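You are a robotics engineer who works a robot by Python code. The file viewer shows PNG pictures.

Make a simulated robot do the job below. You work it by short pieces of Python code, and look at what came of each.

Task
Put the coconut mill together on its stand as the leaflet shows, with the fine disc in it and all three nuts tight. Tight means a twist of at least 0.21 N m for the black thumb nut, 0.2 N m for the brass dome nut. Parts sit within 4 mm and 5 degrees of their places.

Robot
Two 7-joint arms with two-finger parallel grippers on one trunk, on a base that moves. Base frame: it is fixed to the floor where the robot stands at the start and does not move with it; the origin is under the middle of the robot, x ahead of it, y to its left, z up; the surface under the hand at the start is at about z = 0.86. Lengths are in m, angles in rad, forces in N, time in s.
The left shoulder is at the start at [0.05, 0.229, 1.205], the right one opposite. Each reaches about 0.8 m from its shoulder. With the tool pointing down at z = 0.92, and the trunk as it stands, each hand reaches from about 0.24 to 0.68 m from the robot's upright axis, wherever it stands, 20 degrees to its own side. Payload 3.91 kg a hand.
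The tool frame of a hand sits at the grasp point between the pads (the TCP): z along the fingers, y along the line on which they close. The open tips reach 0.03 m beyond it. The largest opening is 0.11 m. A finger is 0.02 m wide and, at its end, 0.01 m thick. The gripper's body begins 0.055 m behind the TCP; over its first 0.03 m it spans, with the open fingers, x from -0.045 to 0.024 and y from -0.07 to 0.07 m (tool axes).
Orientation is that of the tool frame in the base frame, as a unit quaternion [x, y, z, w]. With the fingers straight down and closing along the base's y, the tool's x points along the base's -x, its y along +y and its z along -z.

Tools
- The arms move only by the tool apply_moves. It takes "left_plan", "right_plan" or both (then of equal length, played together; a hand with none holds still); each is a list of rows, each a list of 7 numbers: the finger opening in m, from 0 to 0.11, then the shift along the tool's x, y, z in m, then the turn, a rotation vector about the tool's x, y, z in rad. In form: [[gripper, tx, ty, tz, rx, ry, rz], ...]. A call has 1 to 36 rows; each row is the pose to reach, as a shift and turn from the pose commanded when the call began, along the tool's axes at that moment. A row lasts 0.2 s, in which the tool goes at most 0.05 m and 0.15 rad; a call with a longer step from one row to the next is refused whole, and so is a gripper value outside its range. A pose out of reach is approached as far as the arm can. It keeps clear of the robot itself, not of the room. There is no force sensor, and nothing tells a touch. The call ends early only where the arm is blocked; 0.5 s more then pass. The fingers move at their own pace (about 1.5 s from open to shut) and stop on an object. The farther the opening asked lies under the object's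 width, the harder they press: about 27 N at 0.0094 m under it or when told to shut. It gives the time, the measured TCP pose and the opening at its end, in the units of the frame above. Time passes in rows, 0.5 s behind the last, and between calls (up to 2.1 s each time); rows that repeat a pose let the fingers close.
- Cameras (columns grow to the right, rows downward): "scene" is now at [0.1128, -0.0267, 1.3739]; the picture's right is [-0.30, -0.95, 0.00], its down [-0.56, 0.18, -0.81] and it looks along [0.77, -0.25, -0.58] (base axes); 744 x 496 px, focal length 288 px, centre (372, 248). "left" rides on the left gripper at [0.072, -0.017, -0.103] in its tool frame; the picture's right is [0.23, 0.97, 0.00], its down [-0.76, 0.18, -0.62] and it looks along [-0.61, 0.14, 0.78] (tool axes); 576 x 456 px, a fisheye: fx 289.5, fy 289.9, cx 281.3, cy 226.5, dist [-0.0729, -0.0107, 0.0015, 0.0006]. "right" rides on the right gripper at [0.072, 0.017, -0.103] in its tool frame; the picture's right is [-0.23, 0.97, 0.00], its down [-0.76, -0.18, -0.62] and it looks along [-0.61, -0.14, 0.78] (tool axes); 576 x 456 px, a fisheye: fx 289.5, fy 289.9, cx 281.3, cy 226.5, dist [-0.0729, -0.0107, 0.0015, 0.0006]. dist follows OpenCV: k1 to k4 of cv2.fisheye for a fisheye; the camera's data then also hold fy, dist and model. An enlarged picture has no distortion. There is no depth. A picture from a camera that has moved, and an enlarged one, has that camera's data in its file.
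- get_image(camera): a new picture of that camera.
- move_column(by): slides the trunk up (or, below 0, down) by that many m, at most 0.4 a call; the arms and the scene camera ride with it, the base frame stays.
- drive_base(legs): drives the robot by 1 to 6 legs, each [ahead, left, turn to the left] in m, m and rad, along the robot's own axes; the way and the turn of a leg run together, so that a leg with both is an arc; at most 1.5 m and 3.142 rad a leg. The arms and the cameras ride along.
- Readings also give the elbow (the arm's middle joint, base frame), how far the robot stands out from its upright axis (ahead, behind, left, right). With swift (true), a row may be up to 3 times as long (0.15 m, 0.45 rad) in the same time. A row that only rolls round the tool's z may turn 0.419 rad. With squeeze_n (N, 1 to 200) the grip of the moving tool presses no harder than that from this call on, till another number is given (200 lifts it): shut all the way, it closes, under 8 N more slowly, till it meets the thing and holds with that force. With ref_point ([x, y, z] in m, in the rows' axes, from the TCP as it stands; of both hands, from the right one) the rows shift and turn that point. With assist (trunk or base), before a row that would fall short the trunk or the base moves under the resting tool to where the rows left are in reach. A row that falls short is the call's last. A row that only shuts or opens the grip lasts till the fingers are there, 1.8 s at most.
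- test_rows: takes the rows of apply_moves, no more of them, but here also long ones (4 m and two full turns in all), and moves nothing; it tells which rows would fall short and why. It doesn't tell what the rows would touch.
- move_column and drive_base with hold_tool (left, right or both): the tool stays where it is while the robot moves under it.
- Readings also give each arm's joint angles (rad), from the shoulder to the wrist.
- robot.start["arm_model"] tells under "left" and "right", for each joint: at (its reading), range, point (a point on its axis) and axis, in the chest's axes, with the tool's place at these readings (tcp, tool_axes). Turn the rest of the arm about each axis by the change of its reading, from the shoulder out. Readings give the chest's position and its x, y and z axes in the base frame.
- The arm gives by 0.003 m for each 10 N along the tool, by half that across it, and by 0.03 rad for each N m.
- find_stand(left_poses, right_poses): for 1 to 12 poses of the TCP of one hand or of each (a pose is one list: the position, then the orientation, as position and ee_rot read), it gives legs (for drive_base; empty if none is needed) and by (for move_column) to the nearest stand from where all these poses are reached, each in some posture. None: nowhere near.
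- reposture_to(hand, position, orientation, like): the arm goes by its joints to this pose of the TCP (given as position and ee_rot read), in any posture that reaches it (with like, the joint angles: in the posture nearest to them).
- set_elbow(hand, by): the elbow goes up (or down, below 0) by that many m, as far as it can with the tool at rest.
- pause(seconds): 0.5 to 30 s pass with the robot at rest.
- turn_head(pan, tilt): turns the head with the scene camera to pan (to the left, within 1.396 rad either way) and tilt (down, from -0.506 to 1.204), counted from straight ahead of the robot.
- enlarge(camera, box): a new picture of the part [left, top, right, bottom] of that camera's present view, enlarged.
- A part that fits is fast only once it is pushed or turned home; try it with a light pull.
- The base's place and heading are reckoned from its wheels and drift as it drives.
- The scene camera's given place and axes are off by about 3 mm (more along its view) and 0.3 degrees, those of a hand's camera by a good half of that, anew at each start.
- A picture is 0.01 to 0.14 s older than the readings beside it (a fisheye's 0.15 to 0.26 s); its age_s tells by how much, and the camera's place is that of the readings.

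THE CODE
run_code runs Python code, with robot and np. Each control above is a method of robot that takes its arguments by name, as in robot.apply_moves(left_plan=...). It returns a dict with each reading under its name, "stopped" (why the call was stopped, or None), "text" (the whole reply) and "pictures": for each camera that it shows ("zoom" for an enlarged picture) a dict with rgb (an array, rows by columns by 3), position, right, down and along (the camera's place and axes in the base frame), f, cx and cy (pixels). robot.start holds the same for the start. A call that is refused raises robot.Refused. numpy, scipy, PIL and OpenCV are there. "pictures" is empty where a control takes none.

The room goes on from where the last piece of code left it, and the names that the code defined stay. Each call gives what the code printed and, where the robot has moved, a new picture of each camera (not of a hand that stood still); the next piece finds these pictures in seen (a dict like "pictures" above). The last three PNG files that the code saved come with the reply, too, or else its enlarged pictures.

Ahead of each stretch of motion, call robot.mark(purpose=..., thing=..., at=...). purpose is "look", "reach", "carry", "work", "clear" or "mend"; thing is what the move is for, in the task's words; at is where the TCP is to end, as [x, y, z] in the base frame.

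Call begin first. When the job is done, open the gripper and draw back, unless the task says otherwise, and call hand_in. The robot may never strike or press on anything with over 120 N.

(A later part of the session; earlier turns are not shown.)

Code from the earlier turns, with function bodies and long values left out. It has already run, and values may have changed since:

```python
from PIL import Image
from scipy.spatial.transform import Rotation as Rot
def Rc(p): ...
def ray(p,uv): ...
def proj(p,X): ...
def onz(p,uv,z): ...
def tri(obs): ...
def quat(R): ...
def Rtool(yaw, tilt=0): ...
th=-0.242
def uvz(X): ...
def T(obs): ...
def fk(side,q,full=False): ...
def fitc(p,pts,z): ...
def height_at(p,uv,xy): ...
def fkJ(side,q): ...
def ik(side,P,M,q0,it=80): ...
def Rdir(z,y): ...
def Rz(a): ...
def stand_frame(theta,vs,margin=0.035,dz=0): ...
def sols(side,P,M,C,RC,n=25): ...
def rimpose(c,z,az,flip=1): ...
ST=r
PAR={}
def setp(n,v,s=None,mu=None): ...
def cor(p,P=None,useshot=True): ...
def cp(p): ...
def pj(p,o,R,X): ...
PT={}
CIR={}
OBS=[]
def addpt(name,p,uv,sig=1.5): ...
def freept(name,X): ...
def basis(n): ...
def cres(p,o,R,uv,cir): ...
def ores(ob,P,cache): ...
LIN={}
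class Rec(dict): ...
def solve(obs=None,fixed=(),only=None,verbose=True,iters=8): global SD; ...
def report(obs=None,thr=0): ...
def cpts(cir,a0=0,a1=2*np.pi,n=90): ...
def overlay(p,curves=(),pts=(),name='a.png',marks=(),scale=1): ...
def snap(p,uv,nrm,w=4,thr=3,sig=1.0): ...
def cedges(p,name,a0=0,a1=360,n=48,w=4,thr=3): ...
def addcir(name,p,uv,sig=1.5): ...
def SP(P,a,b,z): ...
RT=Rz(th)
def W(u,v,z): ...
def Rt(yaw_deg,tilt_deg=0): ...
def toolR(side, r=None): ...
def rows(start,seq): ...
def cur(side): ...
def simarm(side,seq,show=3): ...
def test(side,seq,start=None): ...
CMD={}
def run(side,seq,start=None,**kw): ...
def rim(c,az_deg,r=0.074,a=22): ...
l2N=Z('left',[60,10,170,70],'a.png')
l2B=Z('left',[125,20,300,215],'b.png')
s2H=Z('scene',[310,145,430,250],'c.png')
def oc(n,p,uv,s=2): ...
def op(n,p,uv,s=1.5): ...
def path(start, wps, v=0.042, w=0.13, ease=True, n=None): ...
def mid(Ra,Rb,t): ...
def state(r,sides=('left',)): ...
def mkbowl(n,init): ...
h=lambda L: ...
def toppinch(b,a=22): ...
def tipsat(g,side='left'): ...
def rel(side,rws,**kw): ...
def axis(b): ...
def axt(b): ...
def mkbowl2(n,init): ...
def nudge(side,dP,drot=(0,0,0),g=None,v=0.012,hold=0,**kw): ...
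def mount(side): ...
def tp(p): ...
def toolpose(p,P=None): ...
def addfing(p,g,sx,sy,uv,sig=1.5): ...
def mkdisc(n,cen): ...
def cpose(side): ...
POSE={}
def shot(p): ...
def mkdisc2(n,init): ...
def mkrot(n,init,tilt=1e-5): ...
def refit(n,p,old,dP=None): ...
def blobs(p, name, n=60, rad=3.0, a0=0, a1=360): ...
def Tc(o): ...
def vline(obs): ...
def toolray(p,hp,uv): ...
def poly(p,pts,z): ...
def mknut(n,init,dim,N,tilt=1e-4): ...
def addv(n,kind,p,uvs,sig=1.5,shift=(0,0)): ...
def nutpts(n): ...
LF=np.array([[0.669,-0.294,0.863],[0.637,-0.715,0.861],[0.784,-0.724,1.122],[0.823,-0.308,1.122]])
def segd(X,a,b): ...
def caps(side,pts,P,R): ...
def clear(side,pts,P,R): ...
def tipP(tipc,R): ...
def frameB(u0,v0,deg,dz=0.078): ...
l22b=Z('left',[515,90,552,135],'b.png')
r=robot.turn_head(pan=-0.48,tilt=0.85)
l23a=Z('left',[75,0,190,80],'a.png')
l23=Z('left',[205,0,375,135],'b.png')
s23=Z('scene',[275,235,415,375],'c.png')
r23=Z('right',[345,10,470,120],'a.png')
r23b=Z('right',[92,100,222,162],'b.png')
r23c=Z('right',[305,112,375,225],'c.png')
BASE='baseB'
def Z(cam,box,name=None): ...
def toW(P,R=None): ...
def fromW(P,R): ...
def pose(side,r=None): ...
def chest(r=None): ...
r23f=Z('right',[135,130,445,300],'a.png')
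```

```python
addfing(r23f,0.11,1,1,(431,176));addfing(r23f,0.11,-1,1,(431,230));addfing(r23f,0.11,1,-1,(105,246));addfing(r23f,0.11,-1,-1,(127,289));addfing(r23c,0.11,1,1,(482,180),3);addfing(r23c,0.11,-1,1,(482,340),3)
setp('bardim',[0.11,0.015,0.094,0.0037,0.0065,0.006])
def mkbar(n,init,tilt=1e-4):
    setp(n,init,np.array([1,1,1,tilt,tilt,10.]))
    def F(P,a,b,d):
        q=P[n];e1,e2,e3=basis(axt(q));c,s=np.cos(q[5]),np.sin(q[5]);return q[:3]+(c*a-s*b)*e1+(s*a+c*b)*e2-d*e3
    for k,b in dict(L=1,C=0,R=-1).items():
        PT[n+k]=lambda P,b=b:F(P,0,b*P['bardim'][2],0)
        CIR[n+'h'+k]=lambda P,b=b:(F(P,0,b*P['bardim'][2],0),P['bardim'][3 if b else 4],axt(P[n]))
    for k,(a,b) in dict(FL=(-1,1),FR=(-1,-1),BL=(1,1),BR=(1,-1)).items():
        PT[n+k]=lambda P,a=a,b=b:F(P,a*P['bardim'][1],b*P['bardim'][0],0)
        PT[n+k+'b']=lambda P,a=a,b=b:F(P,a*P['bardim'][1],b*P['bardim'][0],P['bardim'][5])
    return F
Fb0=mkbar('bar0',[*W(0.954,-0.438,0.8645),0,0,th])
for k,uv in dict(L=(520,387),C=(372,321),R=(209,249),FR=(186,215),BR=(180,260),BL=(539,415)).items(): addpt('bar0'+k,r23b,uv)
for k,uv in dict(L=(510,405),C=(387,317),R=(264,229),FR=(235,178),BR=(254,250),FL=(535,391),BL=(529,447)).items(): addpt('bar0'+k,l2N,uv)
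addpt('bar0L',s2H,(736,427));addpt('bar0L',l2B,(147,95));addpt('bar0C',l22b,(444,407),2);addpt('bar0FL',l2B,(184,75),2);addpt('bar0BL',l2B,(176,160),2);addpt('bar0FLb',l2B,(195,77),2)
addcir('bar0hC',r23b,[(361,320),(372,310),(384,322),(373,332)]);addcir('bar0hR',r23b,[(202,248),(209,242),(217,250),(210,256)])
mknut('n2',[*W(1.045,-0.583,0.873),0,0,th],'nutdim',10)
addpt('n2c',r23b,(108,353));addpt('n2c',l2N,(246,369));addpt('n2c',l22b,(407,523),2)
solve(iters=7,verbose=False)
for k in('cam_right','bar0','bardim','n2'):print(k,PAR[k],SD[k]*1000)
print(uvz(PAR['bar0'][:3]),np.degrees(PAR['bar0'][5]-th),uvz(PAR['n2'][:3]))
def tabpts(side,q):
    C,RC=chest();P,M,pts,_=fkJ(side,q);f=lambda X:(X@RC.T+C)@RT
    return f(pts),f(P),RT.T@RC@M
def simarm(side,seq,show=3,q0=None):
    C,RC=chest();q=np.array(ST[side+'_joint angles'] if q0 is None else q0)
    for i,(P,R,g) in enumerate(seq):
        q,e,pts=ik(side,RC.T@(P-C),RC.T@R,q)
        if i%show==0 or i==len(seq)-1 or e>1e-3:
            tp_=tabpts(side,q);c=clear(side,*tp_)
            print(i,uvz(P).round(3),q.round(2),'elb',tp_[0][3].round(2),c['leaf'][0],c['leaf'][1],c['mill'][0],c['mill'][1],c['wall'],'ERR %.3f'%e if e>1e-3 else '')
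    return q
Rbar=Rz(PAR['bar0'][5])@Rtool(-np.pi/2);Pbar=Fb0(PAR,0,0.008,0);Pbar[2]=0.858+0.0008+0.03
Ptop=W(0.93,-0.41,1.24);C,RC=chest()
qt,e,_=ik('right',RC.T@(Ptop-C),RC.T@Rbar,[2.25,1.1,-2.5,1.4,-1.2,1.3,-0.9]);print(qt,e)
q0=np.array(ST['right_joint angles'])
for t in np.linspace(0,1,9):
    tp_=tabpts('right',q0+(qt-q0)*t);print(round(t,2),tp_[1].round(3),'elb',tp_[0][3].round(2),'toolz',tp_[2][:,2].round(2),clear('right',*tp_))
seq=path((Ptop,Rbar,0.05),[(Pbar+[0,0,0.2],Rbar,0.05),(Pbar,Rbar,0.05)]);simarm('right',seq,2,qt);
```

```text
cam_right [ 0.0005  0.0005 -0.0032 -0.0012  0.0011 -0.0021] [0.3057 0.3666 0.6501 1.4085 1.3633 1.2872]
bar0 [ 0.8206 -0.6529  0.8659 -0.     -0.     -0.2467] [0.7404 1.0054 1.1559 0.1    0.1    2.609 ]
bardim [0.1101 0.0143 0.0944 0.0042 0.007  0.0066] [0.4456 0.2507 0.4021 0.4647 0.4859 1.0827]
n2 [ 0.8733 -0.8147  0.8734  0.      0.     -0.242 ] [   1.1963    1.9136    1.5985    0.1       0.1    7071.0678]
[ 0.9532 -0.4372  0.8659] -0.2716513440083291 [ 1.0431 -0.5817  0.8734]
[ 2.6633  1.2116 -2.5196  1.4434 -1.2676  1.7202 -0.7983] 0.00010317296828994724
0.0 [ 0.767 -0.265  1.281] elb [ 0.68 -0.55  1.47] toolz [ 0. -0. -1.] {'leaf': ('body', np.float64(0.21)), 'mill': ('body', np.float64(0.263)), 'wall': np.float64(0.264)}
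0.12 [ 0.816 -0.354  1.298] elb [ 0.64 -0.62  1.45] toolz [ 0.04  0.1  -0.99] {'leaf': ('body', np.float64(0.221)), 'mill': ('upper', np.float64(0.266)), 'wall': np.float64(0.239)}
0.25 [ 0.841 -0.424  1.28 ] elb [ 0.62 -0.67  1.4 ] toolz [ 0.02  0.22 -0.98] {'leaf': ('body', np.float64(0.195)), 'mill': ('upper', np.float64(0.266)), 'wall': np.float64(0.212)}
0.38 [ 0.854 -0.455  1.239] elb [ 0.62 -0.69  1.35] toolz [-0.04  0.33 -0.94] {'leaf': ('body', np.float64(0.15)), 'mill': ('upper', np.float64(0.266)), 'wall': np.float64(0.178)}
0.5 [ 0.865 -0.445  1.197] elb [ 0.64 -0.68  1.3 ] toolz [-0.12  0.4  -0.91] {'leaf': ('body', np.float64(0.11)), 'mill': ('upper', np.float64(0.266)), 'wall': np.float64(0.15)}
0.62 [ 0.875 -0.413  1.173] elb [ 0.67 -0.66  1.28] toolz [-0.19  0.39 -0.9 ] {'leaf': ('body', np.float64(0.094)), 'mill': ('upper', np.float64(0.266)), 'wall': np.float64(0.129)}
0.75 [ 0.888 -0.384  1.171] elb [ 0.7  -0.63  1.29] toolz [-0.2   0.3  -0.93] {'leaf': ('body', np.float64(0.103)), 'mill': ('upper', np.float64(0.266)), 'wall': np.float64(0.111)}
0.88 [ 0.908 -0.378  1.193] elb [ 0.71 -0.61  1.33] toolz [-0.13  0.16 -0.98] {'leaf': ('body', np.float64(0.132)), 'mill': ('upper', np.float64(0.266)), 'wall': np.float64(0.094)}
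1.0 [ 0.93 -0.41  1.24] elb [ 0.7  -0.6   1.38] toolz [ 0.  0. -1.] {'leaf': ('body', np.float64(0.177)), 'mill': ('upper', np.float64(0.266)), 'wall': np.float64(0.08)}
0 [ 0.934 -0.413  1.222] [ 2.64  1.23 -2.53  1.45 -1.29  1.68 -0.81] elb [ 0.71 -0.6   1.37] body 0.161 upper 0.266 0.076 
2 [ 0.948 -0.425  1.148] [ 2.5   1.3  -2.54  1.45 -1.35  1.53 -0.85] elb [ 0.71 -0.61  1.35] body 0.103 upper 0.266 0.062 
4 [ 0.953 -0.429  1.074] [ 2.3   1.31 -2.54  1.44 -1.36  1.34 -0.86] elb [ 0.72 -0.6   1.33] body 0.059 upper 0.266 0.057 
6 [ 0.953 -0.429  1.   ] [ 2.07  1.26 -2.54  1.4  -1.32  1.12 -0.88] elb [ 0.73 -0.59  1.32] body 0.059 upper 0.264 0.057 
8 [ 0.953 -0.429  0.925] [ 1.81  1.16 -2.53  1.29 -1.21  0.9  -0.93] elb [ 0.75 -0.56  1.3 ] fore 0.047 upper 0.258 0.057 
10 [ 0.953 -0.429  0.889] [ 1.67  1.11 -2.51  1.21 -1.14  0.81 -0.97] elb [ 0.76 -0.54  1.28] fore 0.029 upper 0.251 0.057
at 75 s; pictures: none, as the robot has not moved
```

```python
_caps=caps;GW=[0.11]
def caps(side,pts,P,R):
    c=_caps(side,pts,P,R)
    for s in(-1,1): y=s*(GW[0]/2+0.008);c['f%d'%s]=(P+R@[0,y,-0.055],P+R@[0,y,0.022],0.012)
    return c
for Pt_ in[(0.90,-0.39,1.29),(0.92,-0.40,1.27)]:
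    Ptop=W(*Pt_)
    qt,e,_=ik('right',RC.T@(Ptop-C),RC.T@Rbar,[2.7,1.15,-2.5,1.4,-1.2,1.7,-0.8]);print(qt,e)
    for t in np.linspace(0,1,9)[3:]:
        tp_=tabpts('right',q0+(qt-q0)*t);print(round(t,2),tp_[1].round(3),'elb',tp_[0][3].round(2),clear('right',*tp_))
    GW[0]=0.05;seq=path((Ptop,Rbar,0.05),[(Pbar+[0,0,0.2],Rbar,0.05),(Pbar,Rbar,0.05)]);simarm('right',seq,4,qt);GW[0]=0.11
```

```text
[ 2.7623  1.1457 -2.5098  1.4891 -1.186   1.8045 -0.7095] 1.1593394856623822e-05
0.38 [ 0.843 -0.443  1.245] elb [ 0.62 -0.69  1.34] {'leaf': ('f-1', np.float64(0.074)), 'mill': ('upper', np.float64(0.266)), 'wall': np.float64(0.186)}
0.5 [ 0.851 -0.425  1.211] elb [ 0.65 -0.68  1.3 ] {'leaf': ('f-1', np.float64(0.046)), 'mill': ('upper', np.float64(0.266)), 'wall': np.float64(0.161)}
0.62 [ 0.859 -0.389  1.197] elb [ 0.68 -0.65  1.29] {'leaf': ('f-1', np.float64(0.04)), 'mill': ('f-1', np.float64(0.246)), 'wall': np.float64(0.142)}
0.75 [ 0.869 -0.359  1.206] elb [ 0.71 -0.62  1.3 ] {'leaf': ('f-1', np.float64(0.055)), 'mill': ('f-1', np.float64(0.236)), 'wall': np.float64(0.129)}
0.88 [ 0.883 -0.355  1.237] elb [ 0.72 -0.6   1.35] {'leaf': ('f-1', np.float64(0.087)), 'mill': ('f-1', np.float64(0.255)), 'wall': np.float64(0.117)}
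1.0 [ 0.9  -0.39  1.29] elb [ 0.7 -0.6  1.4] {'leaf': ('f-1', np.float64(0.136)), 'mill': ('upper', np.float64(0.266)), 'wall': np.float64(0.11)}
0 [ 0.907 -0.395  1.272] [ 2.74  1.17 -2.53  1.49 -1.21  1.77 -0.73] elb [ 0.7  -0.6   1.39] f-1 0.129 upper 0.266 0.103 
4 [ 0.951 -0.428  1.122] [ 2.43  1.31 -2.54  1.45 -1.36  1.47 -0.85] elb [ 0.71 -0.61  1.34] body 0.085 upper 0.266 0.059 
8 [ 0.953 -0.429  0.967] [ 1.96  1.22 -2.54  1.36 -1.28  1.02 -0.89] elb [ 0.74 -0.58  1.31] fore 0.068 upper 0.263 0.057 
11 [ 0.953 -0.429  0.889] [ 1.67  1.11 -2.5   1.21 -1.14  0.81 -0.97] elb [ 0.76 -0.54  1.28] fore 0.029 upper 0.251 0.057 
[ 2.7138  1.1577 -2.5274  1.4368 -1.214   1.7607 -0.7743] 9.864628837539393e-07
0.38 [ 0.851 -0.448  1.241] elb [ 0.62 -0.68  1.34] {'leaf': ('f-1', np.float64(0.07)), 'mill': ('upper', np.float64(0.266)), 'wall': np.float64(0.179)}
0.5 [ 0.86  -0.433  1.203] elb [ 0.65 -0.68  1.3 ] {'leaf': ('f-1', np.float64(0.037)), 'mill': ('upper', np.float64(0.266)), 'wall': np.float64(0.152)}
0.62 [ 0.87  -0.398  1.183] elb [ 0.68 -0.65  1.28] {'leaf': ('f-1', np.float64(0.026)), 'mill': ('f-1', np.float64(0.253)), 'wall': np.float64(0.132)}
0.75 [ 0.882 -0.368  1.188] elb [ 0.71 -0.62  1.3 ] {'leaf': ('f-1', np.float64(0.038)), 'mill': ('f-1', np.float64(0.242)), 'wall': np.float64(0.116)}
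0.88 [ 0.9   -0.364  1.217] elb [ 0.72 -0.6   1.34] {'leaf': ('f-1', np.float64(0.07)), 'mill': ('f-1', np.float64(0.26)), 'wall': np.float64(0.101)}
1.0 [ 0.92 -0.4   1.27] elb [ 0.7 -0.6  1.4] {'leaf': ('f-1', np.float64(0.121)), 'mill': ('upper', np.float64(0.266)), 'wall': np.float64(0.09)}
0 [ 0.925 -0.405  1.25 ] [ 2.69  1.19 -2.54  1.45 -1.24  1.73 -0.79] elb [ 0.7  -0.6   1.39] f-1 0.12 upper 0.266 0.085 
4 [ 0.953 -0.429  1.091] [ 2.35  1.31 -2.54  1.45 -1.36  1.39 -0.86] elb [ 0.72 -0.61  1.33] body 0.067 upper 0.266 0.057 
8 [ 0.953 -0.429  0.928] [ 1.82  1.17 -2.53  1.3  -1.22  0.91 -0.93] elb [ 0.75 -0.56  1.3 ] fore 0.048 upper 0.258 0.057 
10 [ 0.953 -0.429  0.889] [ 1.67  1.11 -2.51  1.21 -1.14  0.81 -0.97] elb [ 0.76 -0.54  1.28] fore 0.029 upper 0.251 0.057
at 75 s; pictures: none, as the robot has not moved
```

```python
Ptop=W(0.90,-0.39,1.29)
qt,e,_=ik('right',RC.T@(Ptop-C),RC.T@Rbar,[2.7,1.15,-2.5,1.4,-1.2,1.7,-0.8])
Pg_,Rg_=fromW(Ptop,Rbar)
robot.mark(purpose='reach',thing='bar',at=fromW(Pbar,Rbar)[0].tolist())
try:
    r=robot.reposture_to(hand='right',position=Pg_.tolist(),orientation=quat(Rg_).tolist(),like=qt.tolist())
    CMD['right']=(Ptop,Rbar,0.11);state(r,('right',));print(r['text'][-300:])
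except robot.Refused as ex: print('refused',ex)
```

```text
t 81.5 stopped None chest [0.2103, -0.336, 1.2835]
right uvz [ 0.9001 -0.39    1.2906] grip 0.1101 q [2.679, 1.183, -2.386, 1.487, -1.23, 1.845, -0.698] elb [ 0.71  -0.589  1.394]
   err mm(uvz) [ 0.1 -0.   0.6] rot mrad(uvz) [1.3 3.5 4.8]
.3941]
trunk travel left (down, up): [-0.502, 0.001]
robot x, y, heading: [0.2119, -0.3379, 0.461]
stands out: [0.492, 0.295, 0.597, 0.574]
chest position: [0.2103, -0.336, 1.2835]
chest axes: [[0.8957, 0.4446, 0.0002], [-0.4446, 0.8957, 0.0], [-0.0002, -0.0001, 1.0]]
head pan, tilt: [-0.482, 0.848]
at 81 s; pictures: scene, right
```

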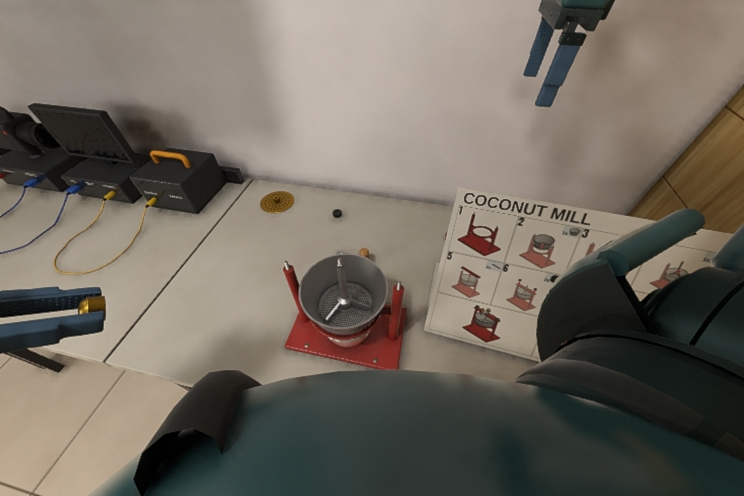

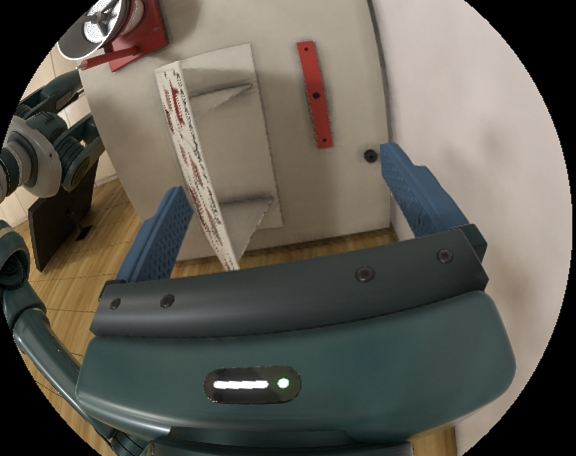

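```python
r24=Z('right',[285,30,390,175],'a.png')
STRUT=np.vstack([np.linspace([0.80,vv,1.09],[0.845,vv,0.862],20) for vv in(-0.393,-0.62)])
GW[0]=0.05;st=cur('right')
seq=path(st,[(Pbar+W(0,0,0.24),Rbar,0.05),(Pbar+[0,0,0.05],Rbar,0.05)])
simarm('right',seq+[(Pbar,Rbar,0.05)],3);t_=test('right',seq+[(Pbar,Rbar,0.05)])
if 'every row' in t_['text']:
    run('right',seq+seq[-1:]*2)
    print(clear('right',*tabpts('right',ST['right_joint angles'])));simarm('right',[(Pbar,Rbar,0.05)])
    r25=Z('right',[200,0,370,250],'b.png');l25=Z('left',[170,30,290,170],'c.png')
```

```text
0 [ 0.909 -0.396  1.273] [ 2.66  1.21 -2.4   1.48 -1.26  1.81 -0.72] elb [ 0.7  -0.6   1.39] f-1 0.131 upper 0.269 0.101 
3 [ 0.949 -0.426  1.167] [ 2.48  1.29 -2.49  1.43 -1.35  1.58 -0.85] elb [ 0.71 -0.61  1.35] f-1 0.094 upper 0.269 0.061 
6 [ 0.953 -0.429  1.054] [ 2.23  1.3  -2.55  1.43 -1.35  1.27 -0.87] elb [ 0.72 -0.6   1.33] body 0.053 upper 0.269 0.057 
9 [ 0.953 -0.429  0.951] [ 1.89  1.19 -2.54  1.33 -1.24  0.96 -0.91] elb [ 0.74 -0.57  1.31] body 0.058 upper 0.264 0.057 
11 [ 0.953 -0.429  0.889] [ 1.65  1.1  -2.5   1.2  -1.13  0.81 -0.98] elb [ 0.76 -0.54  1.28] fore 0.03 upper 0.253 0.057 
12 rows: every row is in reach
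t 84.1 stopped None chest [0.2126, -0.3353, 1.2818]
right uvz [ 0.9552 -0.4292  0.9387] grip 0.0503 q [1.63, 1.248, -2.187, 1.299, -1.386, 1.04, -0.885] elb [ 0.746 -0.563  1.276]
   err mm(uvz) [ 2.  -0.  -0.1] rot mrad(uvz) [-3.8 -2.  -3.7]
{'leaf': ('fore', np.float64(0.046)), 'mill': ('upper', np.float64(0.259)), 'wall': np.float64(0.053)}
0 [ 0.953 -0.429  0.889] [ 1.49  1.18 -2.2   1.21 -1.32  0.91 -0.92] elb [ 0.75 -0.56  1.26] fore 0.021 upper 0.252 0.057
at 84 s; pictures: scene, right, a.png, b.png, c.png
```

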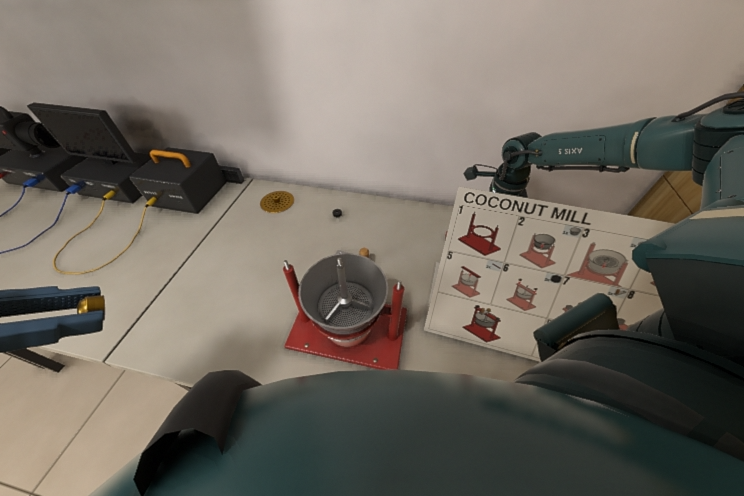

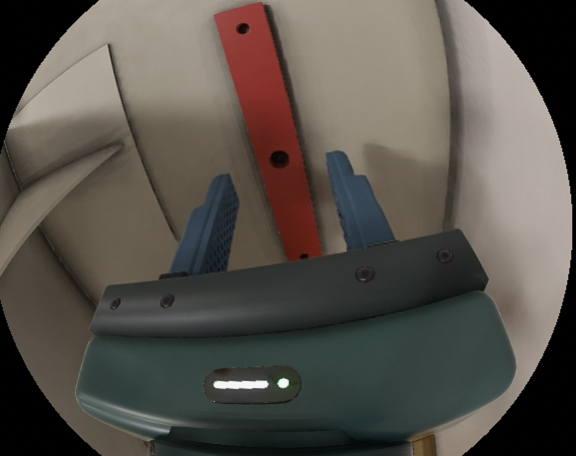

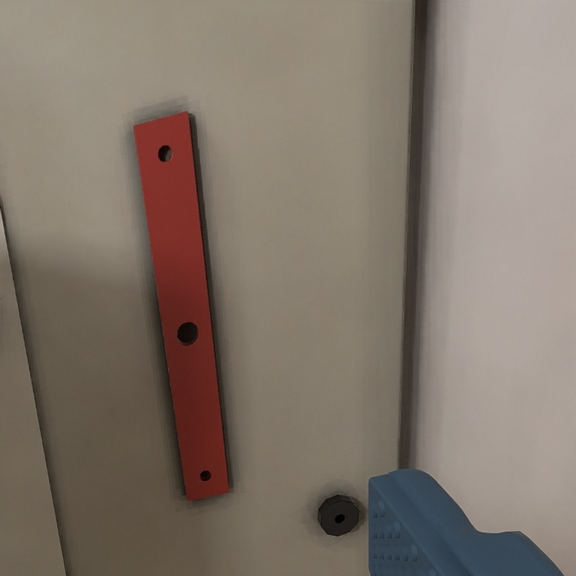

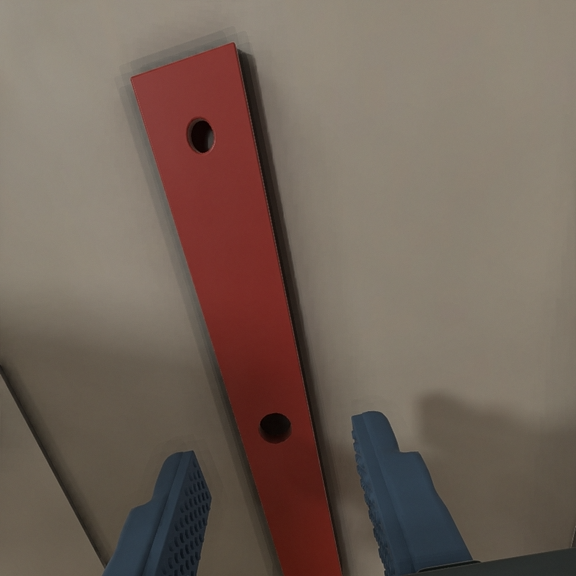

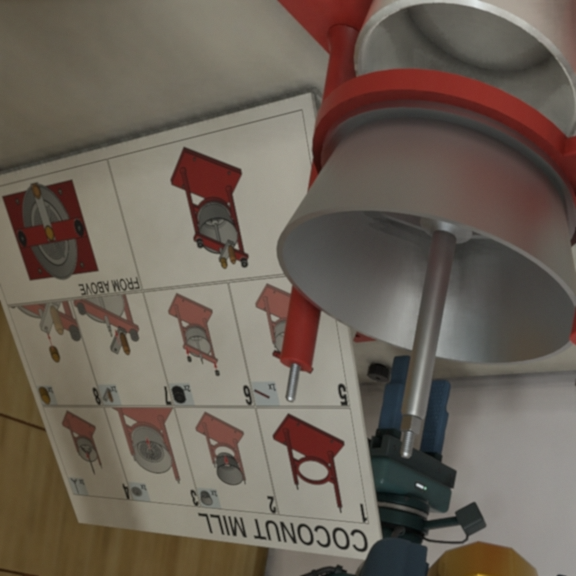

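```python
for k,uv in dict(L=(165,154),C=(187,333),R=(205,476),FL=(135,126),BL=(187,112),FR=(187,499),BR=(228,491)).items(): addpt('bar0'+k,r24,uv)
addpt('n2c',r24,(340,519))
for k,uv in dict(L=(200,135),C=(275,428),FL=(131,77),BL=(234,43)).items(): addpt('bar0'+k,r25,uv)
addcir('bar0hL',r25,[(186,135),(199,116),(214,134),(202,153)]);addcir('bar0hC',r25,[(260,428),(274,413),(291,427),(276,443)])
addfing(r25,0.05,1,1,(352,416));addfing(r25,0.05,1,-1,(192,451));addfing(r25,0.05,-1,-1,(212,496))
solve(iters=7,verbose=False)
for k in('cam_right','bar0','bardim','n2','fing'):print(k,PAR[k],SD[k]*1000)
Pt,Rt_=toolpose(r25);print('bar centre in tool',Rt_.T@(PAR['bar0'][:3]-Pt),'dir',Rt_.T@(Fb0(PAR,0,1,0)-Fb0(PAR,0,0,0)),uvz(Pt))
sF=Z('scene',[490,95,744,230]);pts,P_,R_=tabpts('right',ST['right_joint angles']);E,Wr=pts[3]@RT.T,pts[5]@RT.T
n_=np.cross(Wr-E,cp(sF)['position']-E);n_/=np.linalg.norm(n_)
overlay(sF,[np.linspace(E,Wr,60)+s*0.045*n_ for s in(-1,0,1)]+[np.linspace(W(*LF[3]),W(*LF[2]),80)],[],'a.png',scale=2)
```

```text
cam_right [ 0.0004  0.0007 -0.0034 -0.0004  0.0008 -0.0023] [0.2658 0.3443 0.5801 1.3156 1.2412 1.1909]
bar0 [ 0.8203 -0.6526  0.8667 -0.     -0.     -0.2481] [0.6408 0.7526 0.9068 0.1    0.1    2.199 ]
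bardim [0.11   0.0145 0.0944 0.0041 0.0067 0.0067] [0.3155 0.1807 0.2894 0.1742 0.2733 1.053 ]
n2 [ 0.8729 -0.8147  0.8742  0.      0.     -0.242 ] [   0.9961    1.4669    1.3845    0.1       0.1    7071.0678]
fing [0.0099 0.0011 0.0298] [0.1004 0.1132 0.3723]
bar centre in tool [-0.0079 -0.0026  0.0721] dir [ 1.     -0.0009 -0.0044] [ 0.9552 -0.4288  0.9388]
at 84 s; pictures: a.png
```

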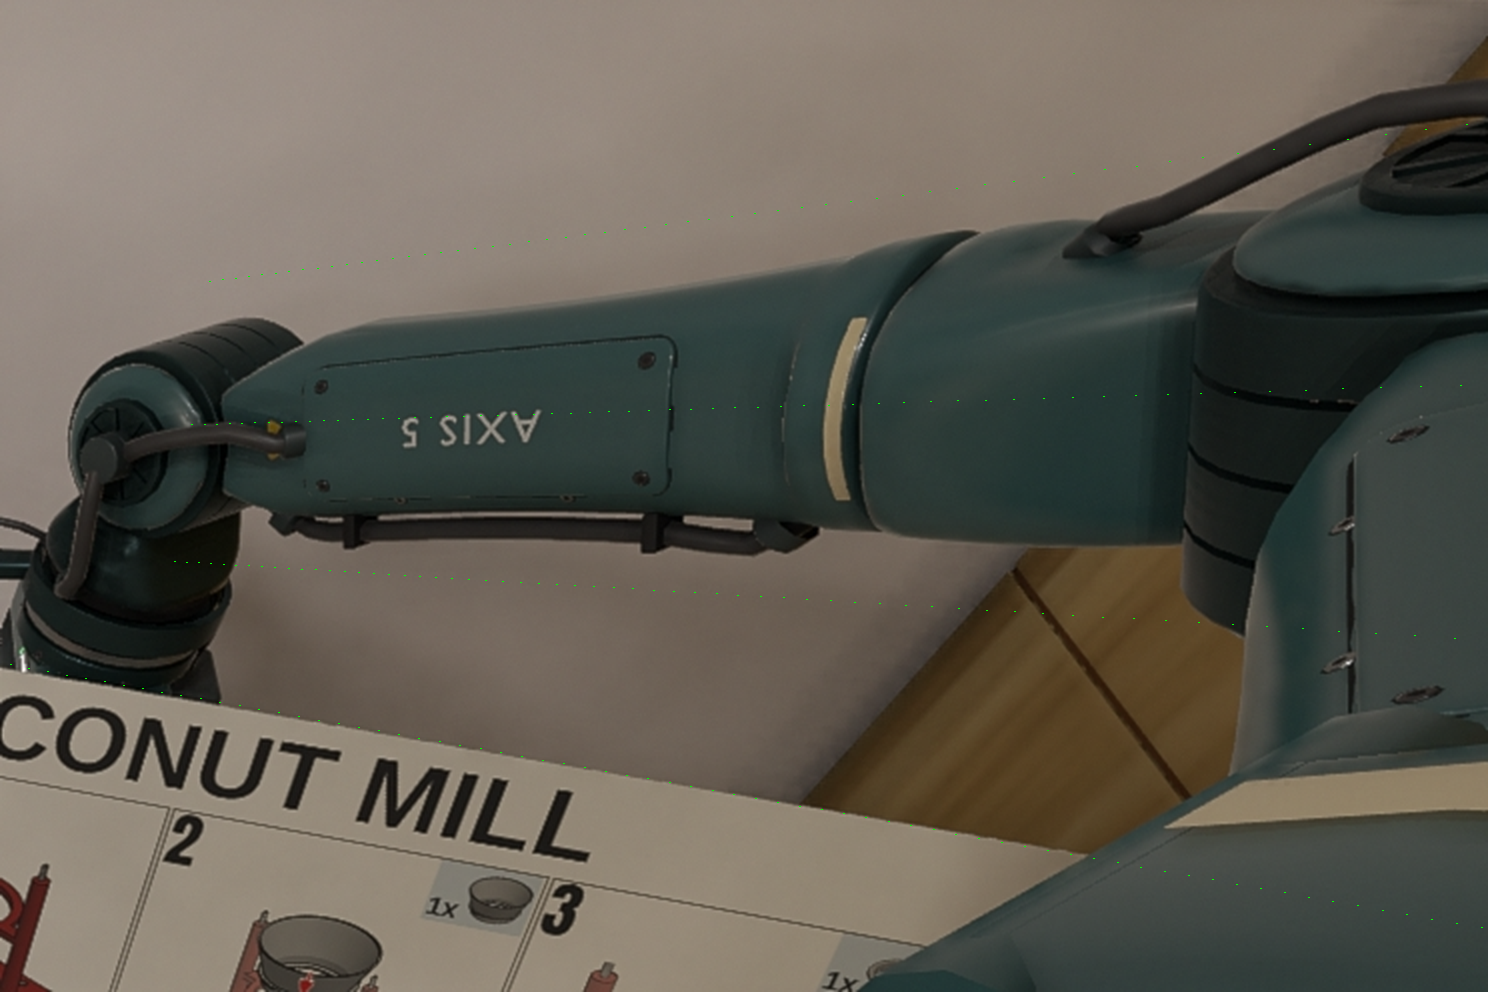

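```python
Rbar=Rz(PAR['bar0'][5])@Rtool(-np.pi/2);Pbar=Fb0(PAR,0,0.008,0);Pbar[2]=0.8903
seq=path((Pt,Rt_,0.05),[(Pbar+[0,0,0.015],Rbar,0.042),(Pbar,Rbar,0.042,0.008)],v=0.015)
run('right',seq+seq[-1:]*2,start=(Pt,Rt_,0.05))
print(clear('right',*tabpts('right',ST['right_joint angles'])))
r26=Z('right',[200,0,370,260]);overlay(r26,['bar0hL','bar0hC'],['bar0FL','bar0BL'],'a.png',scale=2)
```

```text
t 85.8 stopped None chest [0.2125, -0.3353, 1.282]
right uvz [ 0.953  -0.4293  0.8915] grip 0.0427 q [1.428, 1.196, -2.094, 1.213, -1.36, 0.939, -0.92] elb [ 0.75  -0.552  1.254]
   err mm(uvz) [ 0.2 -0.3  1.2] rot mrad(uvz) [3.7 1.8 1.1]
{'leaf': ('fore', np.float64(0.019)), 'mill': ('upper', np.float64(0.252)), 'wall': np.float64(0.056)}
at 86 s; pictures: scene, right, a.png
```

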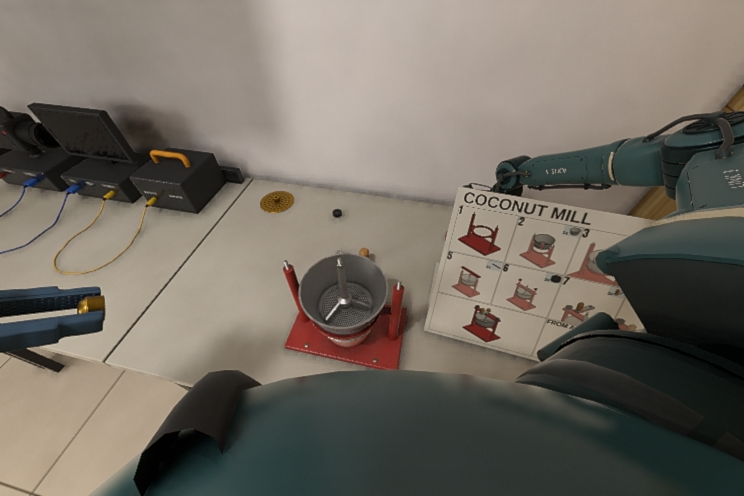

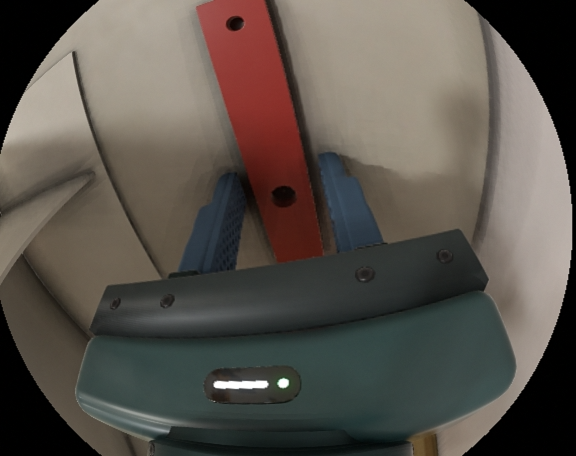

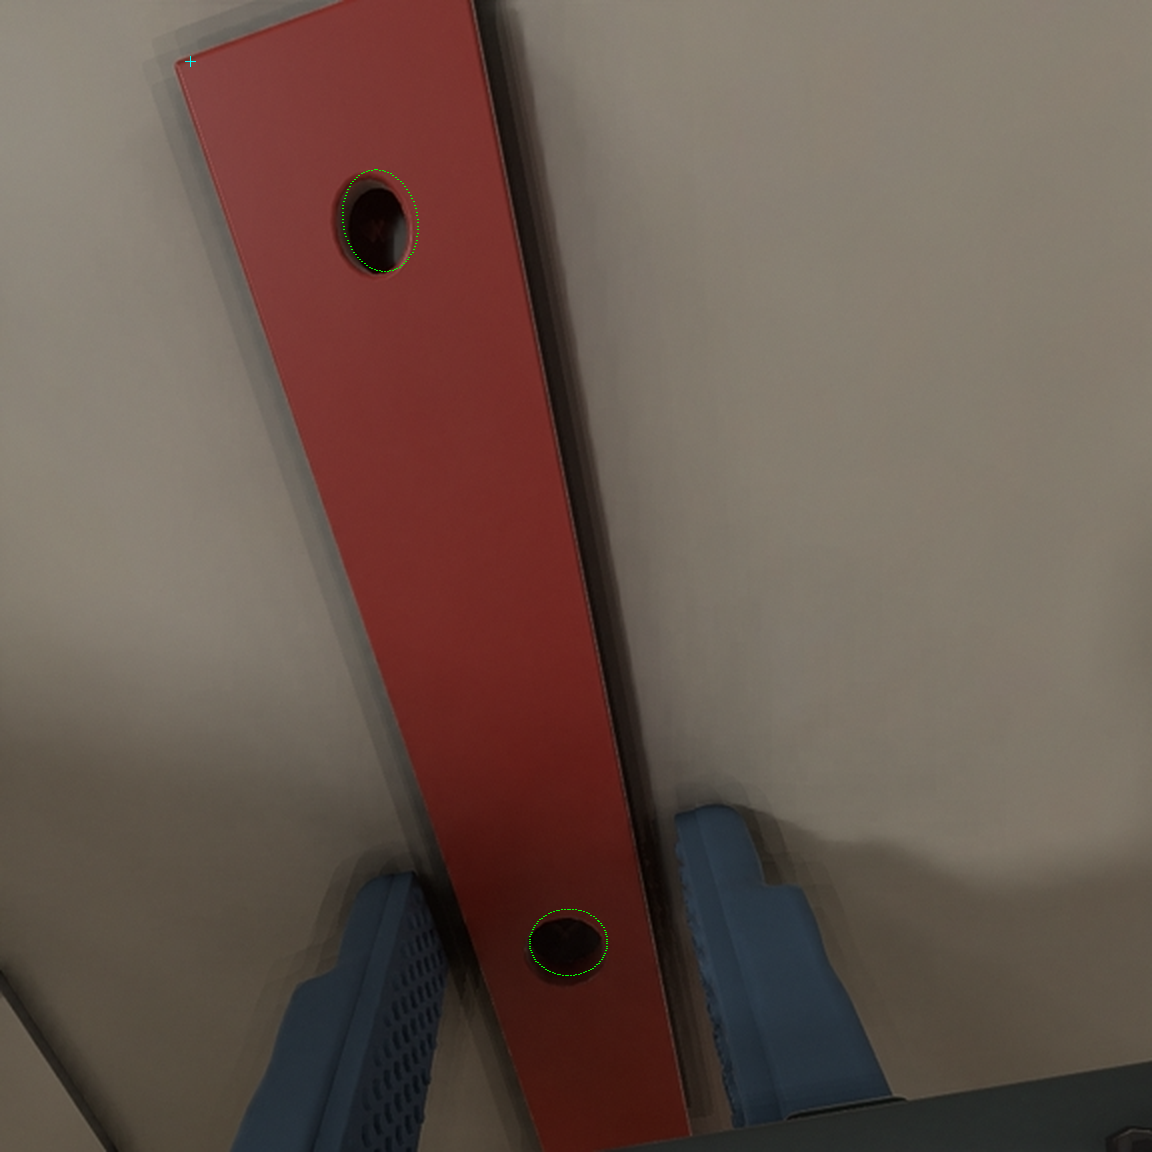

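```python
for k,uv in dict(L=(373,225),C=(565,950),FL=(176,63)).items(): addpt('bar0'+k,r26,h(uv))
addcir('bar0hL',r26,h([(333,222),(366,170),(413,225),(380,280)]));addcir('bar0hC',r26,h([(525,950),(565,916),(605,950),(565,985)]))
addfing(r26,0.042,1,1,h((676,818)));addfing(r26,0.042,1,-1,h((415,872)))
def addline(name,fn,p,uv,sig=1.5): LIN[name]=fn;cor(p);OBS.append(('l',name,p,np.array(uv,float),sig))
def baredge(F,a,d=0): return lambda P,o:[F(P,a*P['bardim'][1],-0.05,d*P['bardim'][5]),F(P,a*P['bardim'][1],0.05,d*P['bardim'][5])]
addline('bar0F',baredge(Fb0,-1),r26,h([(236,250),(325,503),(425,800),(540,1145)]));addline('bar0B',baredge(Fb0,1),r26,h([(474,10),(530,300),(590,605),(650,920),(690,1130)]))
solve(iters=6,verbose=False);report([o for o in OBS if o[2] is r26])
Pt,Rt_=toolpose(r26);print('bar centre in tool',Rt_.T@(PAR['bar0'][:3]-Pt),'dir',Rt_.T@(Fb0(PAR,0,1,0)-Fb0(PAR,0,0,0)),uvz(Pt),PAR['bardim'],PAR['bar0'])
```

```text
p bar0L right 448 n 2 rms px 0.17 [0.1 0.2]
p bar0C right 448 n 2 rms px 0.30 [0.1 0.4]
p bar0FL right 448 n 2 rms px 0.36 [0.5 0.2]
c bar0hL right 448 n 4 rms px 0.72 mean 0.54
c bar0hC right 448 n 4 rms px 0.37 mean 0.27
l bar0F right 448 n 4 rms px 1.03 mean -0.76
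l bar0B right 448 n 5 rms px 0.74 mean 0.69
bar centre in tool [-0.0075  0.0001  0.0238] dir [1.     0.0011 0.0039] [ 0.9525 -0.4293  0.8912] [0.11   0.0148 0.0943 0.0042 0.0068 0.0068] [ 0.8201 -0.6522  0.8673 -0.     -0.     -0.2484]
at 86 s; pictures: none, as the robot has not moved
```

```python
r=rel('right',[[0.034,0,0,0.0007,0,0,0]]+[[0.021,0,0,0.0007,0,0,0]]*3)
g=0.021;GW[0]=0.03;st=cur('right');Rpl=Rz(PAR['stand'][2])@Rtool(-np.pi/2);Ph=SP(PAR,0,0.0075,1.136)
seq=path(st,[(st[0]+[0,0,0.04],st[1],g,0.02),(W(0.95,-0.41,1.09),st[1],g),(W(0.91,-0.32,1.195),st[1],g),(W(0.77,-0.19,1.20),Rpl,g),(Ph+W(0.012,-0.004,0.03),Rpl,g),(Ph,Rpl,g,0.015)],v=0.038)
simarm('right',seq,3);test('right',seq);
r27=Z('right',[200,0,370,260],'a.png')
```

```text
t 87.2 stopped None chest [0.2124, -0.3352, 1.282]
right uvz [ 0.9519 -0.428   0.8911] grip 0.0296 q [1.428, 1.199, -2.094, 1.22, -1.365, 0.935, -0.913] elb [ 0.751 -0.551  1.255]
   err mm(uvz) [-0.9  1.   1.5] rot mrad(uvz) [4.  0.5 0.7]
0 [ 0.952 -0.428  0.899] [ 1.45  1.22 -2.09  1.25 -1.38  0.96 -0.9 ] elb [ 0.74 -0.57  1.26] fore 0.022 upper 0.254 0.058 
3 [ 0.952 -0.426  0.977] [ 1.65  1.33 -2.06  1.39 -1.47  1.17 -0.85] elb [ 0.73 -0.59  1.28] body 0.061 upper 0.262 0.058 
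6 [ 0.95  -0.409  1.092] [ 1.89  1.37 -1.95  1.47 -1.5   1.5  -0.79] elb [ 0.72 -0.61  1.3 ] body 0.063 upper 0.265 0.06 
9 [ 0.922 -0.343  1.186] [ 2.03  1.24 -1.86  1.53 -1.43  1.71 -0.6 ] elb [ 0.74 -0.58  1.33] f-1 0.077 upper 0.264 0.088 
12 [ 0.863 -0.264  1.198] [ 2.03  1.1  -1.83  1.68 -1.35  1.69 -0.31] elb [ 0.75 -0.54  1.35] f-1 0.06 f-1 0.214 0.147 
15 [ 0.772 -0.191  1.2  ] [ 2.03  0.93 -1.8   1.87 -1.27  1.63  0.04] elb [ 0.76 -0.49  1.37] f1 0.121 f-1 0.134 0.238 
18 [ 0.665 -0.139  1.174] [ 2.    0.7  -1.78  2.04 -1.25  1.49  0.41] elb [ 0.76 -0.42  1.38] f1 0.201 f-1 0.045 0.275 
21 [ 0.642 -0.13   1.14 ] [ 1.94  0.64 -1.82  2.08 -1.32  1.41  0.51] elb [ 0.77 -0.4   1.37] upper 0.193 f-1 0.022 0.273 
22 [ 0.641 -0.13   1.136] [ 1.94  0.64 -1.82  2.09 -1.33  1.41  0.51] elb [ 0.77 -0.4   1.37] upper 0.192 f-1 0.019 0.273 
23 rows: every row is in reach
at 87 s; pictures: scene, right, a.png
```

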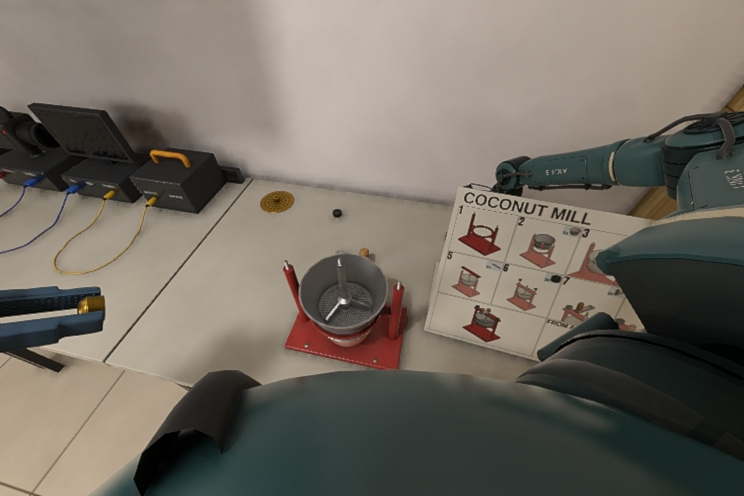

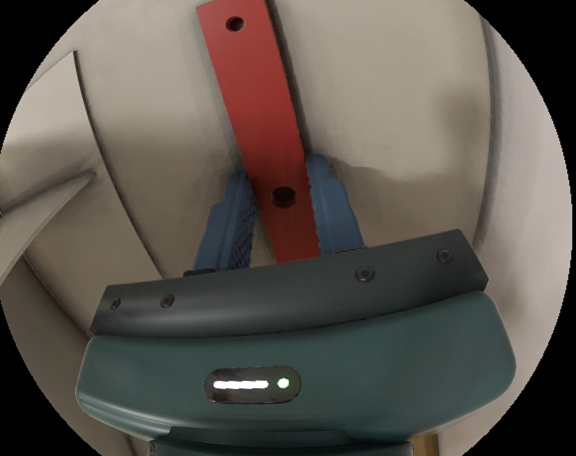

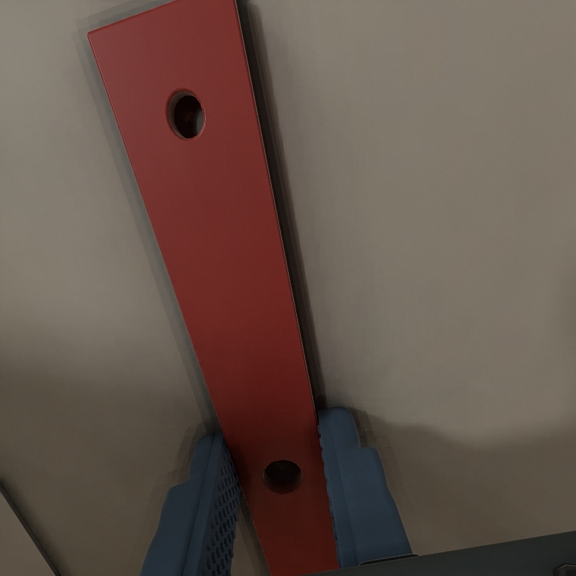

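```python
robot.mark(purpose='carry',thing='bar',at=fromW(SP(PAR,0,0.0075,1.075),Rpl)[0].tolist())
st=cur('right');s1=path(st,[(st[0]+[0,0,0.03],st[1],g,0.02),(W(0.951,-0.42,1.03),st[1],g)],v=0.038)
run('right',s1)
r28=Z('right',[200,0,370,260],'a.png')
def redmask(p): a=p['rgb'].astype(float);return (a[...,0]>1.6*a[...,1])&(a[...,0]>25)
m1,m2=redmask(r27),redmask(r28);iou=(m1&m2).sum()/(m1|m2).sum();print('same place in hand',iou)
if iou>0.85:
    st=CMD['right']
    seq=path(st,[(W(0.947,-0.40,1.12),st[1],g),(W(0.91,-0.32,1.195),st[1],g),(W(0.77,-0.19,1.20),Rpl,g),(Ph+W(0.012,-0.004,0.03),Rpl,g),(Ph,Rpl,g,0.015)],v=0.038)
    run('right',seq+seq[-1:]*3,start=st)
    r29=Z('right',[195,0,365,260]);s29=Z('scene',[262,195,422,335]);l29=Z('left',[195,60,345,185])
    P,R=pose('right');Fb1=mkbar('bar1',[*(P+R@[-0.0075,0,0.0235]),0,0,PAR['stand'][2]],0.05)
    BP=['bar1'+k for k in('FL','FR','BL','BR')]+['r3t','studL','studR'];BC=['bar1hL','bar1hC','bar1hR']
    overlay(r29,BC,BP,'a.png',scale=2);overlay(s29,BC,BP,'b.png',scale=2);overlay(l29,BC,BP,'c.png',scale=2)
```

```text
t 88.8 stopped None chest [0.2126, -0.3353, 1.282]
right uvz [ 0.9507 -0.4227  1.0288] grip 0.0296 q [1.719, 1.37, -1.957, 1.44, -1.504, 1.333, -0.826] elb [ 0.727 -0.597  1.287]
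   err mm(uvz) [-0.3 -2.7 -1.2] rot mrad(uvz) [-0.2 -1.3 -0.3]
same place in hand 0.9846052755092463
t 93.1 stopped None chest [0.2116, -0.3357, 1.2842]
right uvz [ 0.6403 -0.132   1.1335] grip 0.0296 q [1.934, 0.641, -1.833, 2.091, -1.34, 1.395, 0.513] elb [ 0.766 -0.389  1.372]
   err mm(uvz) [-0.9 -2.2 -2.5] rot mrad(uvz) [ 1.4 -2.9  0.9]
at 93 s; pictures: scene, right, a.png, b.png, c.png
```

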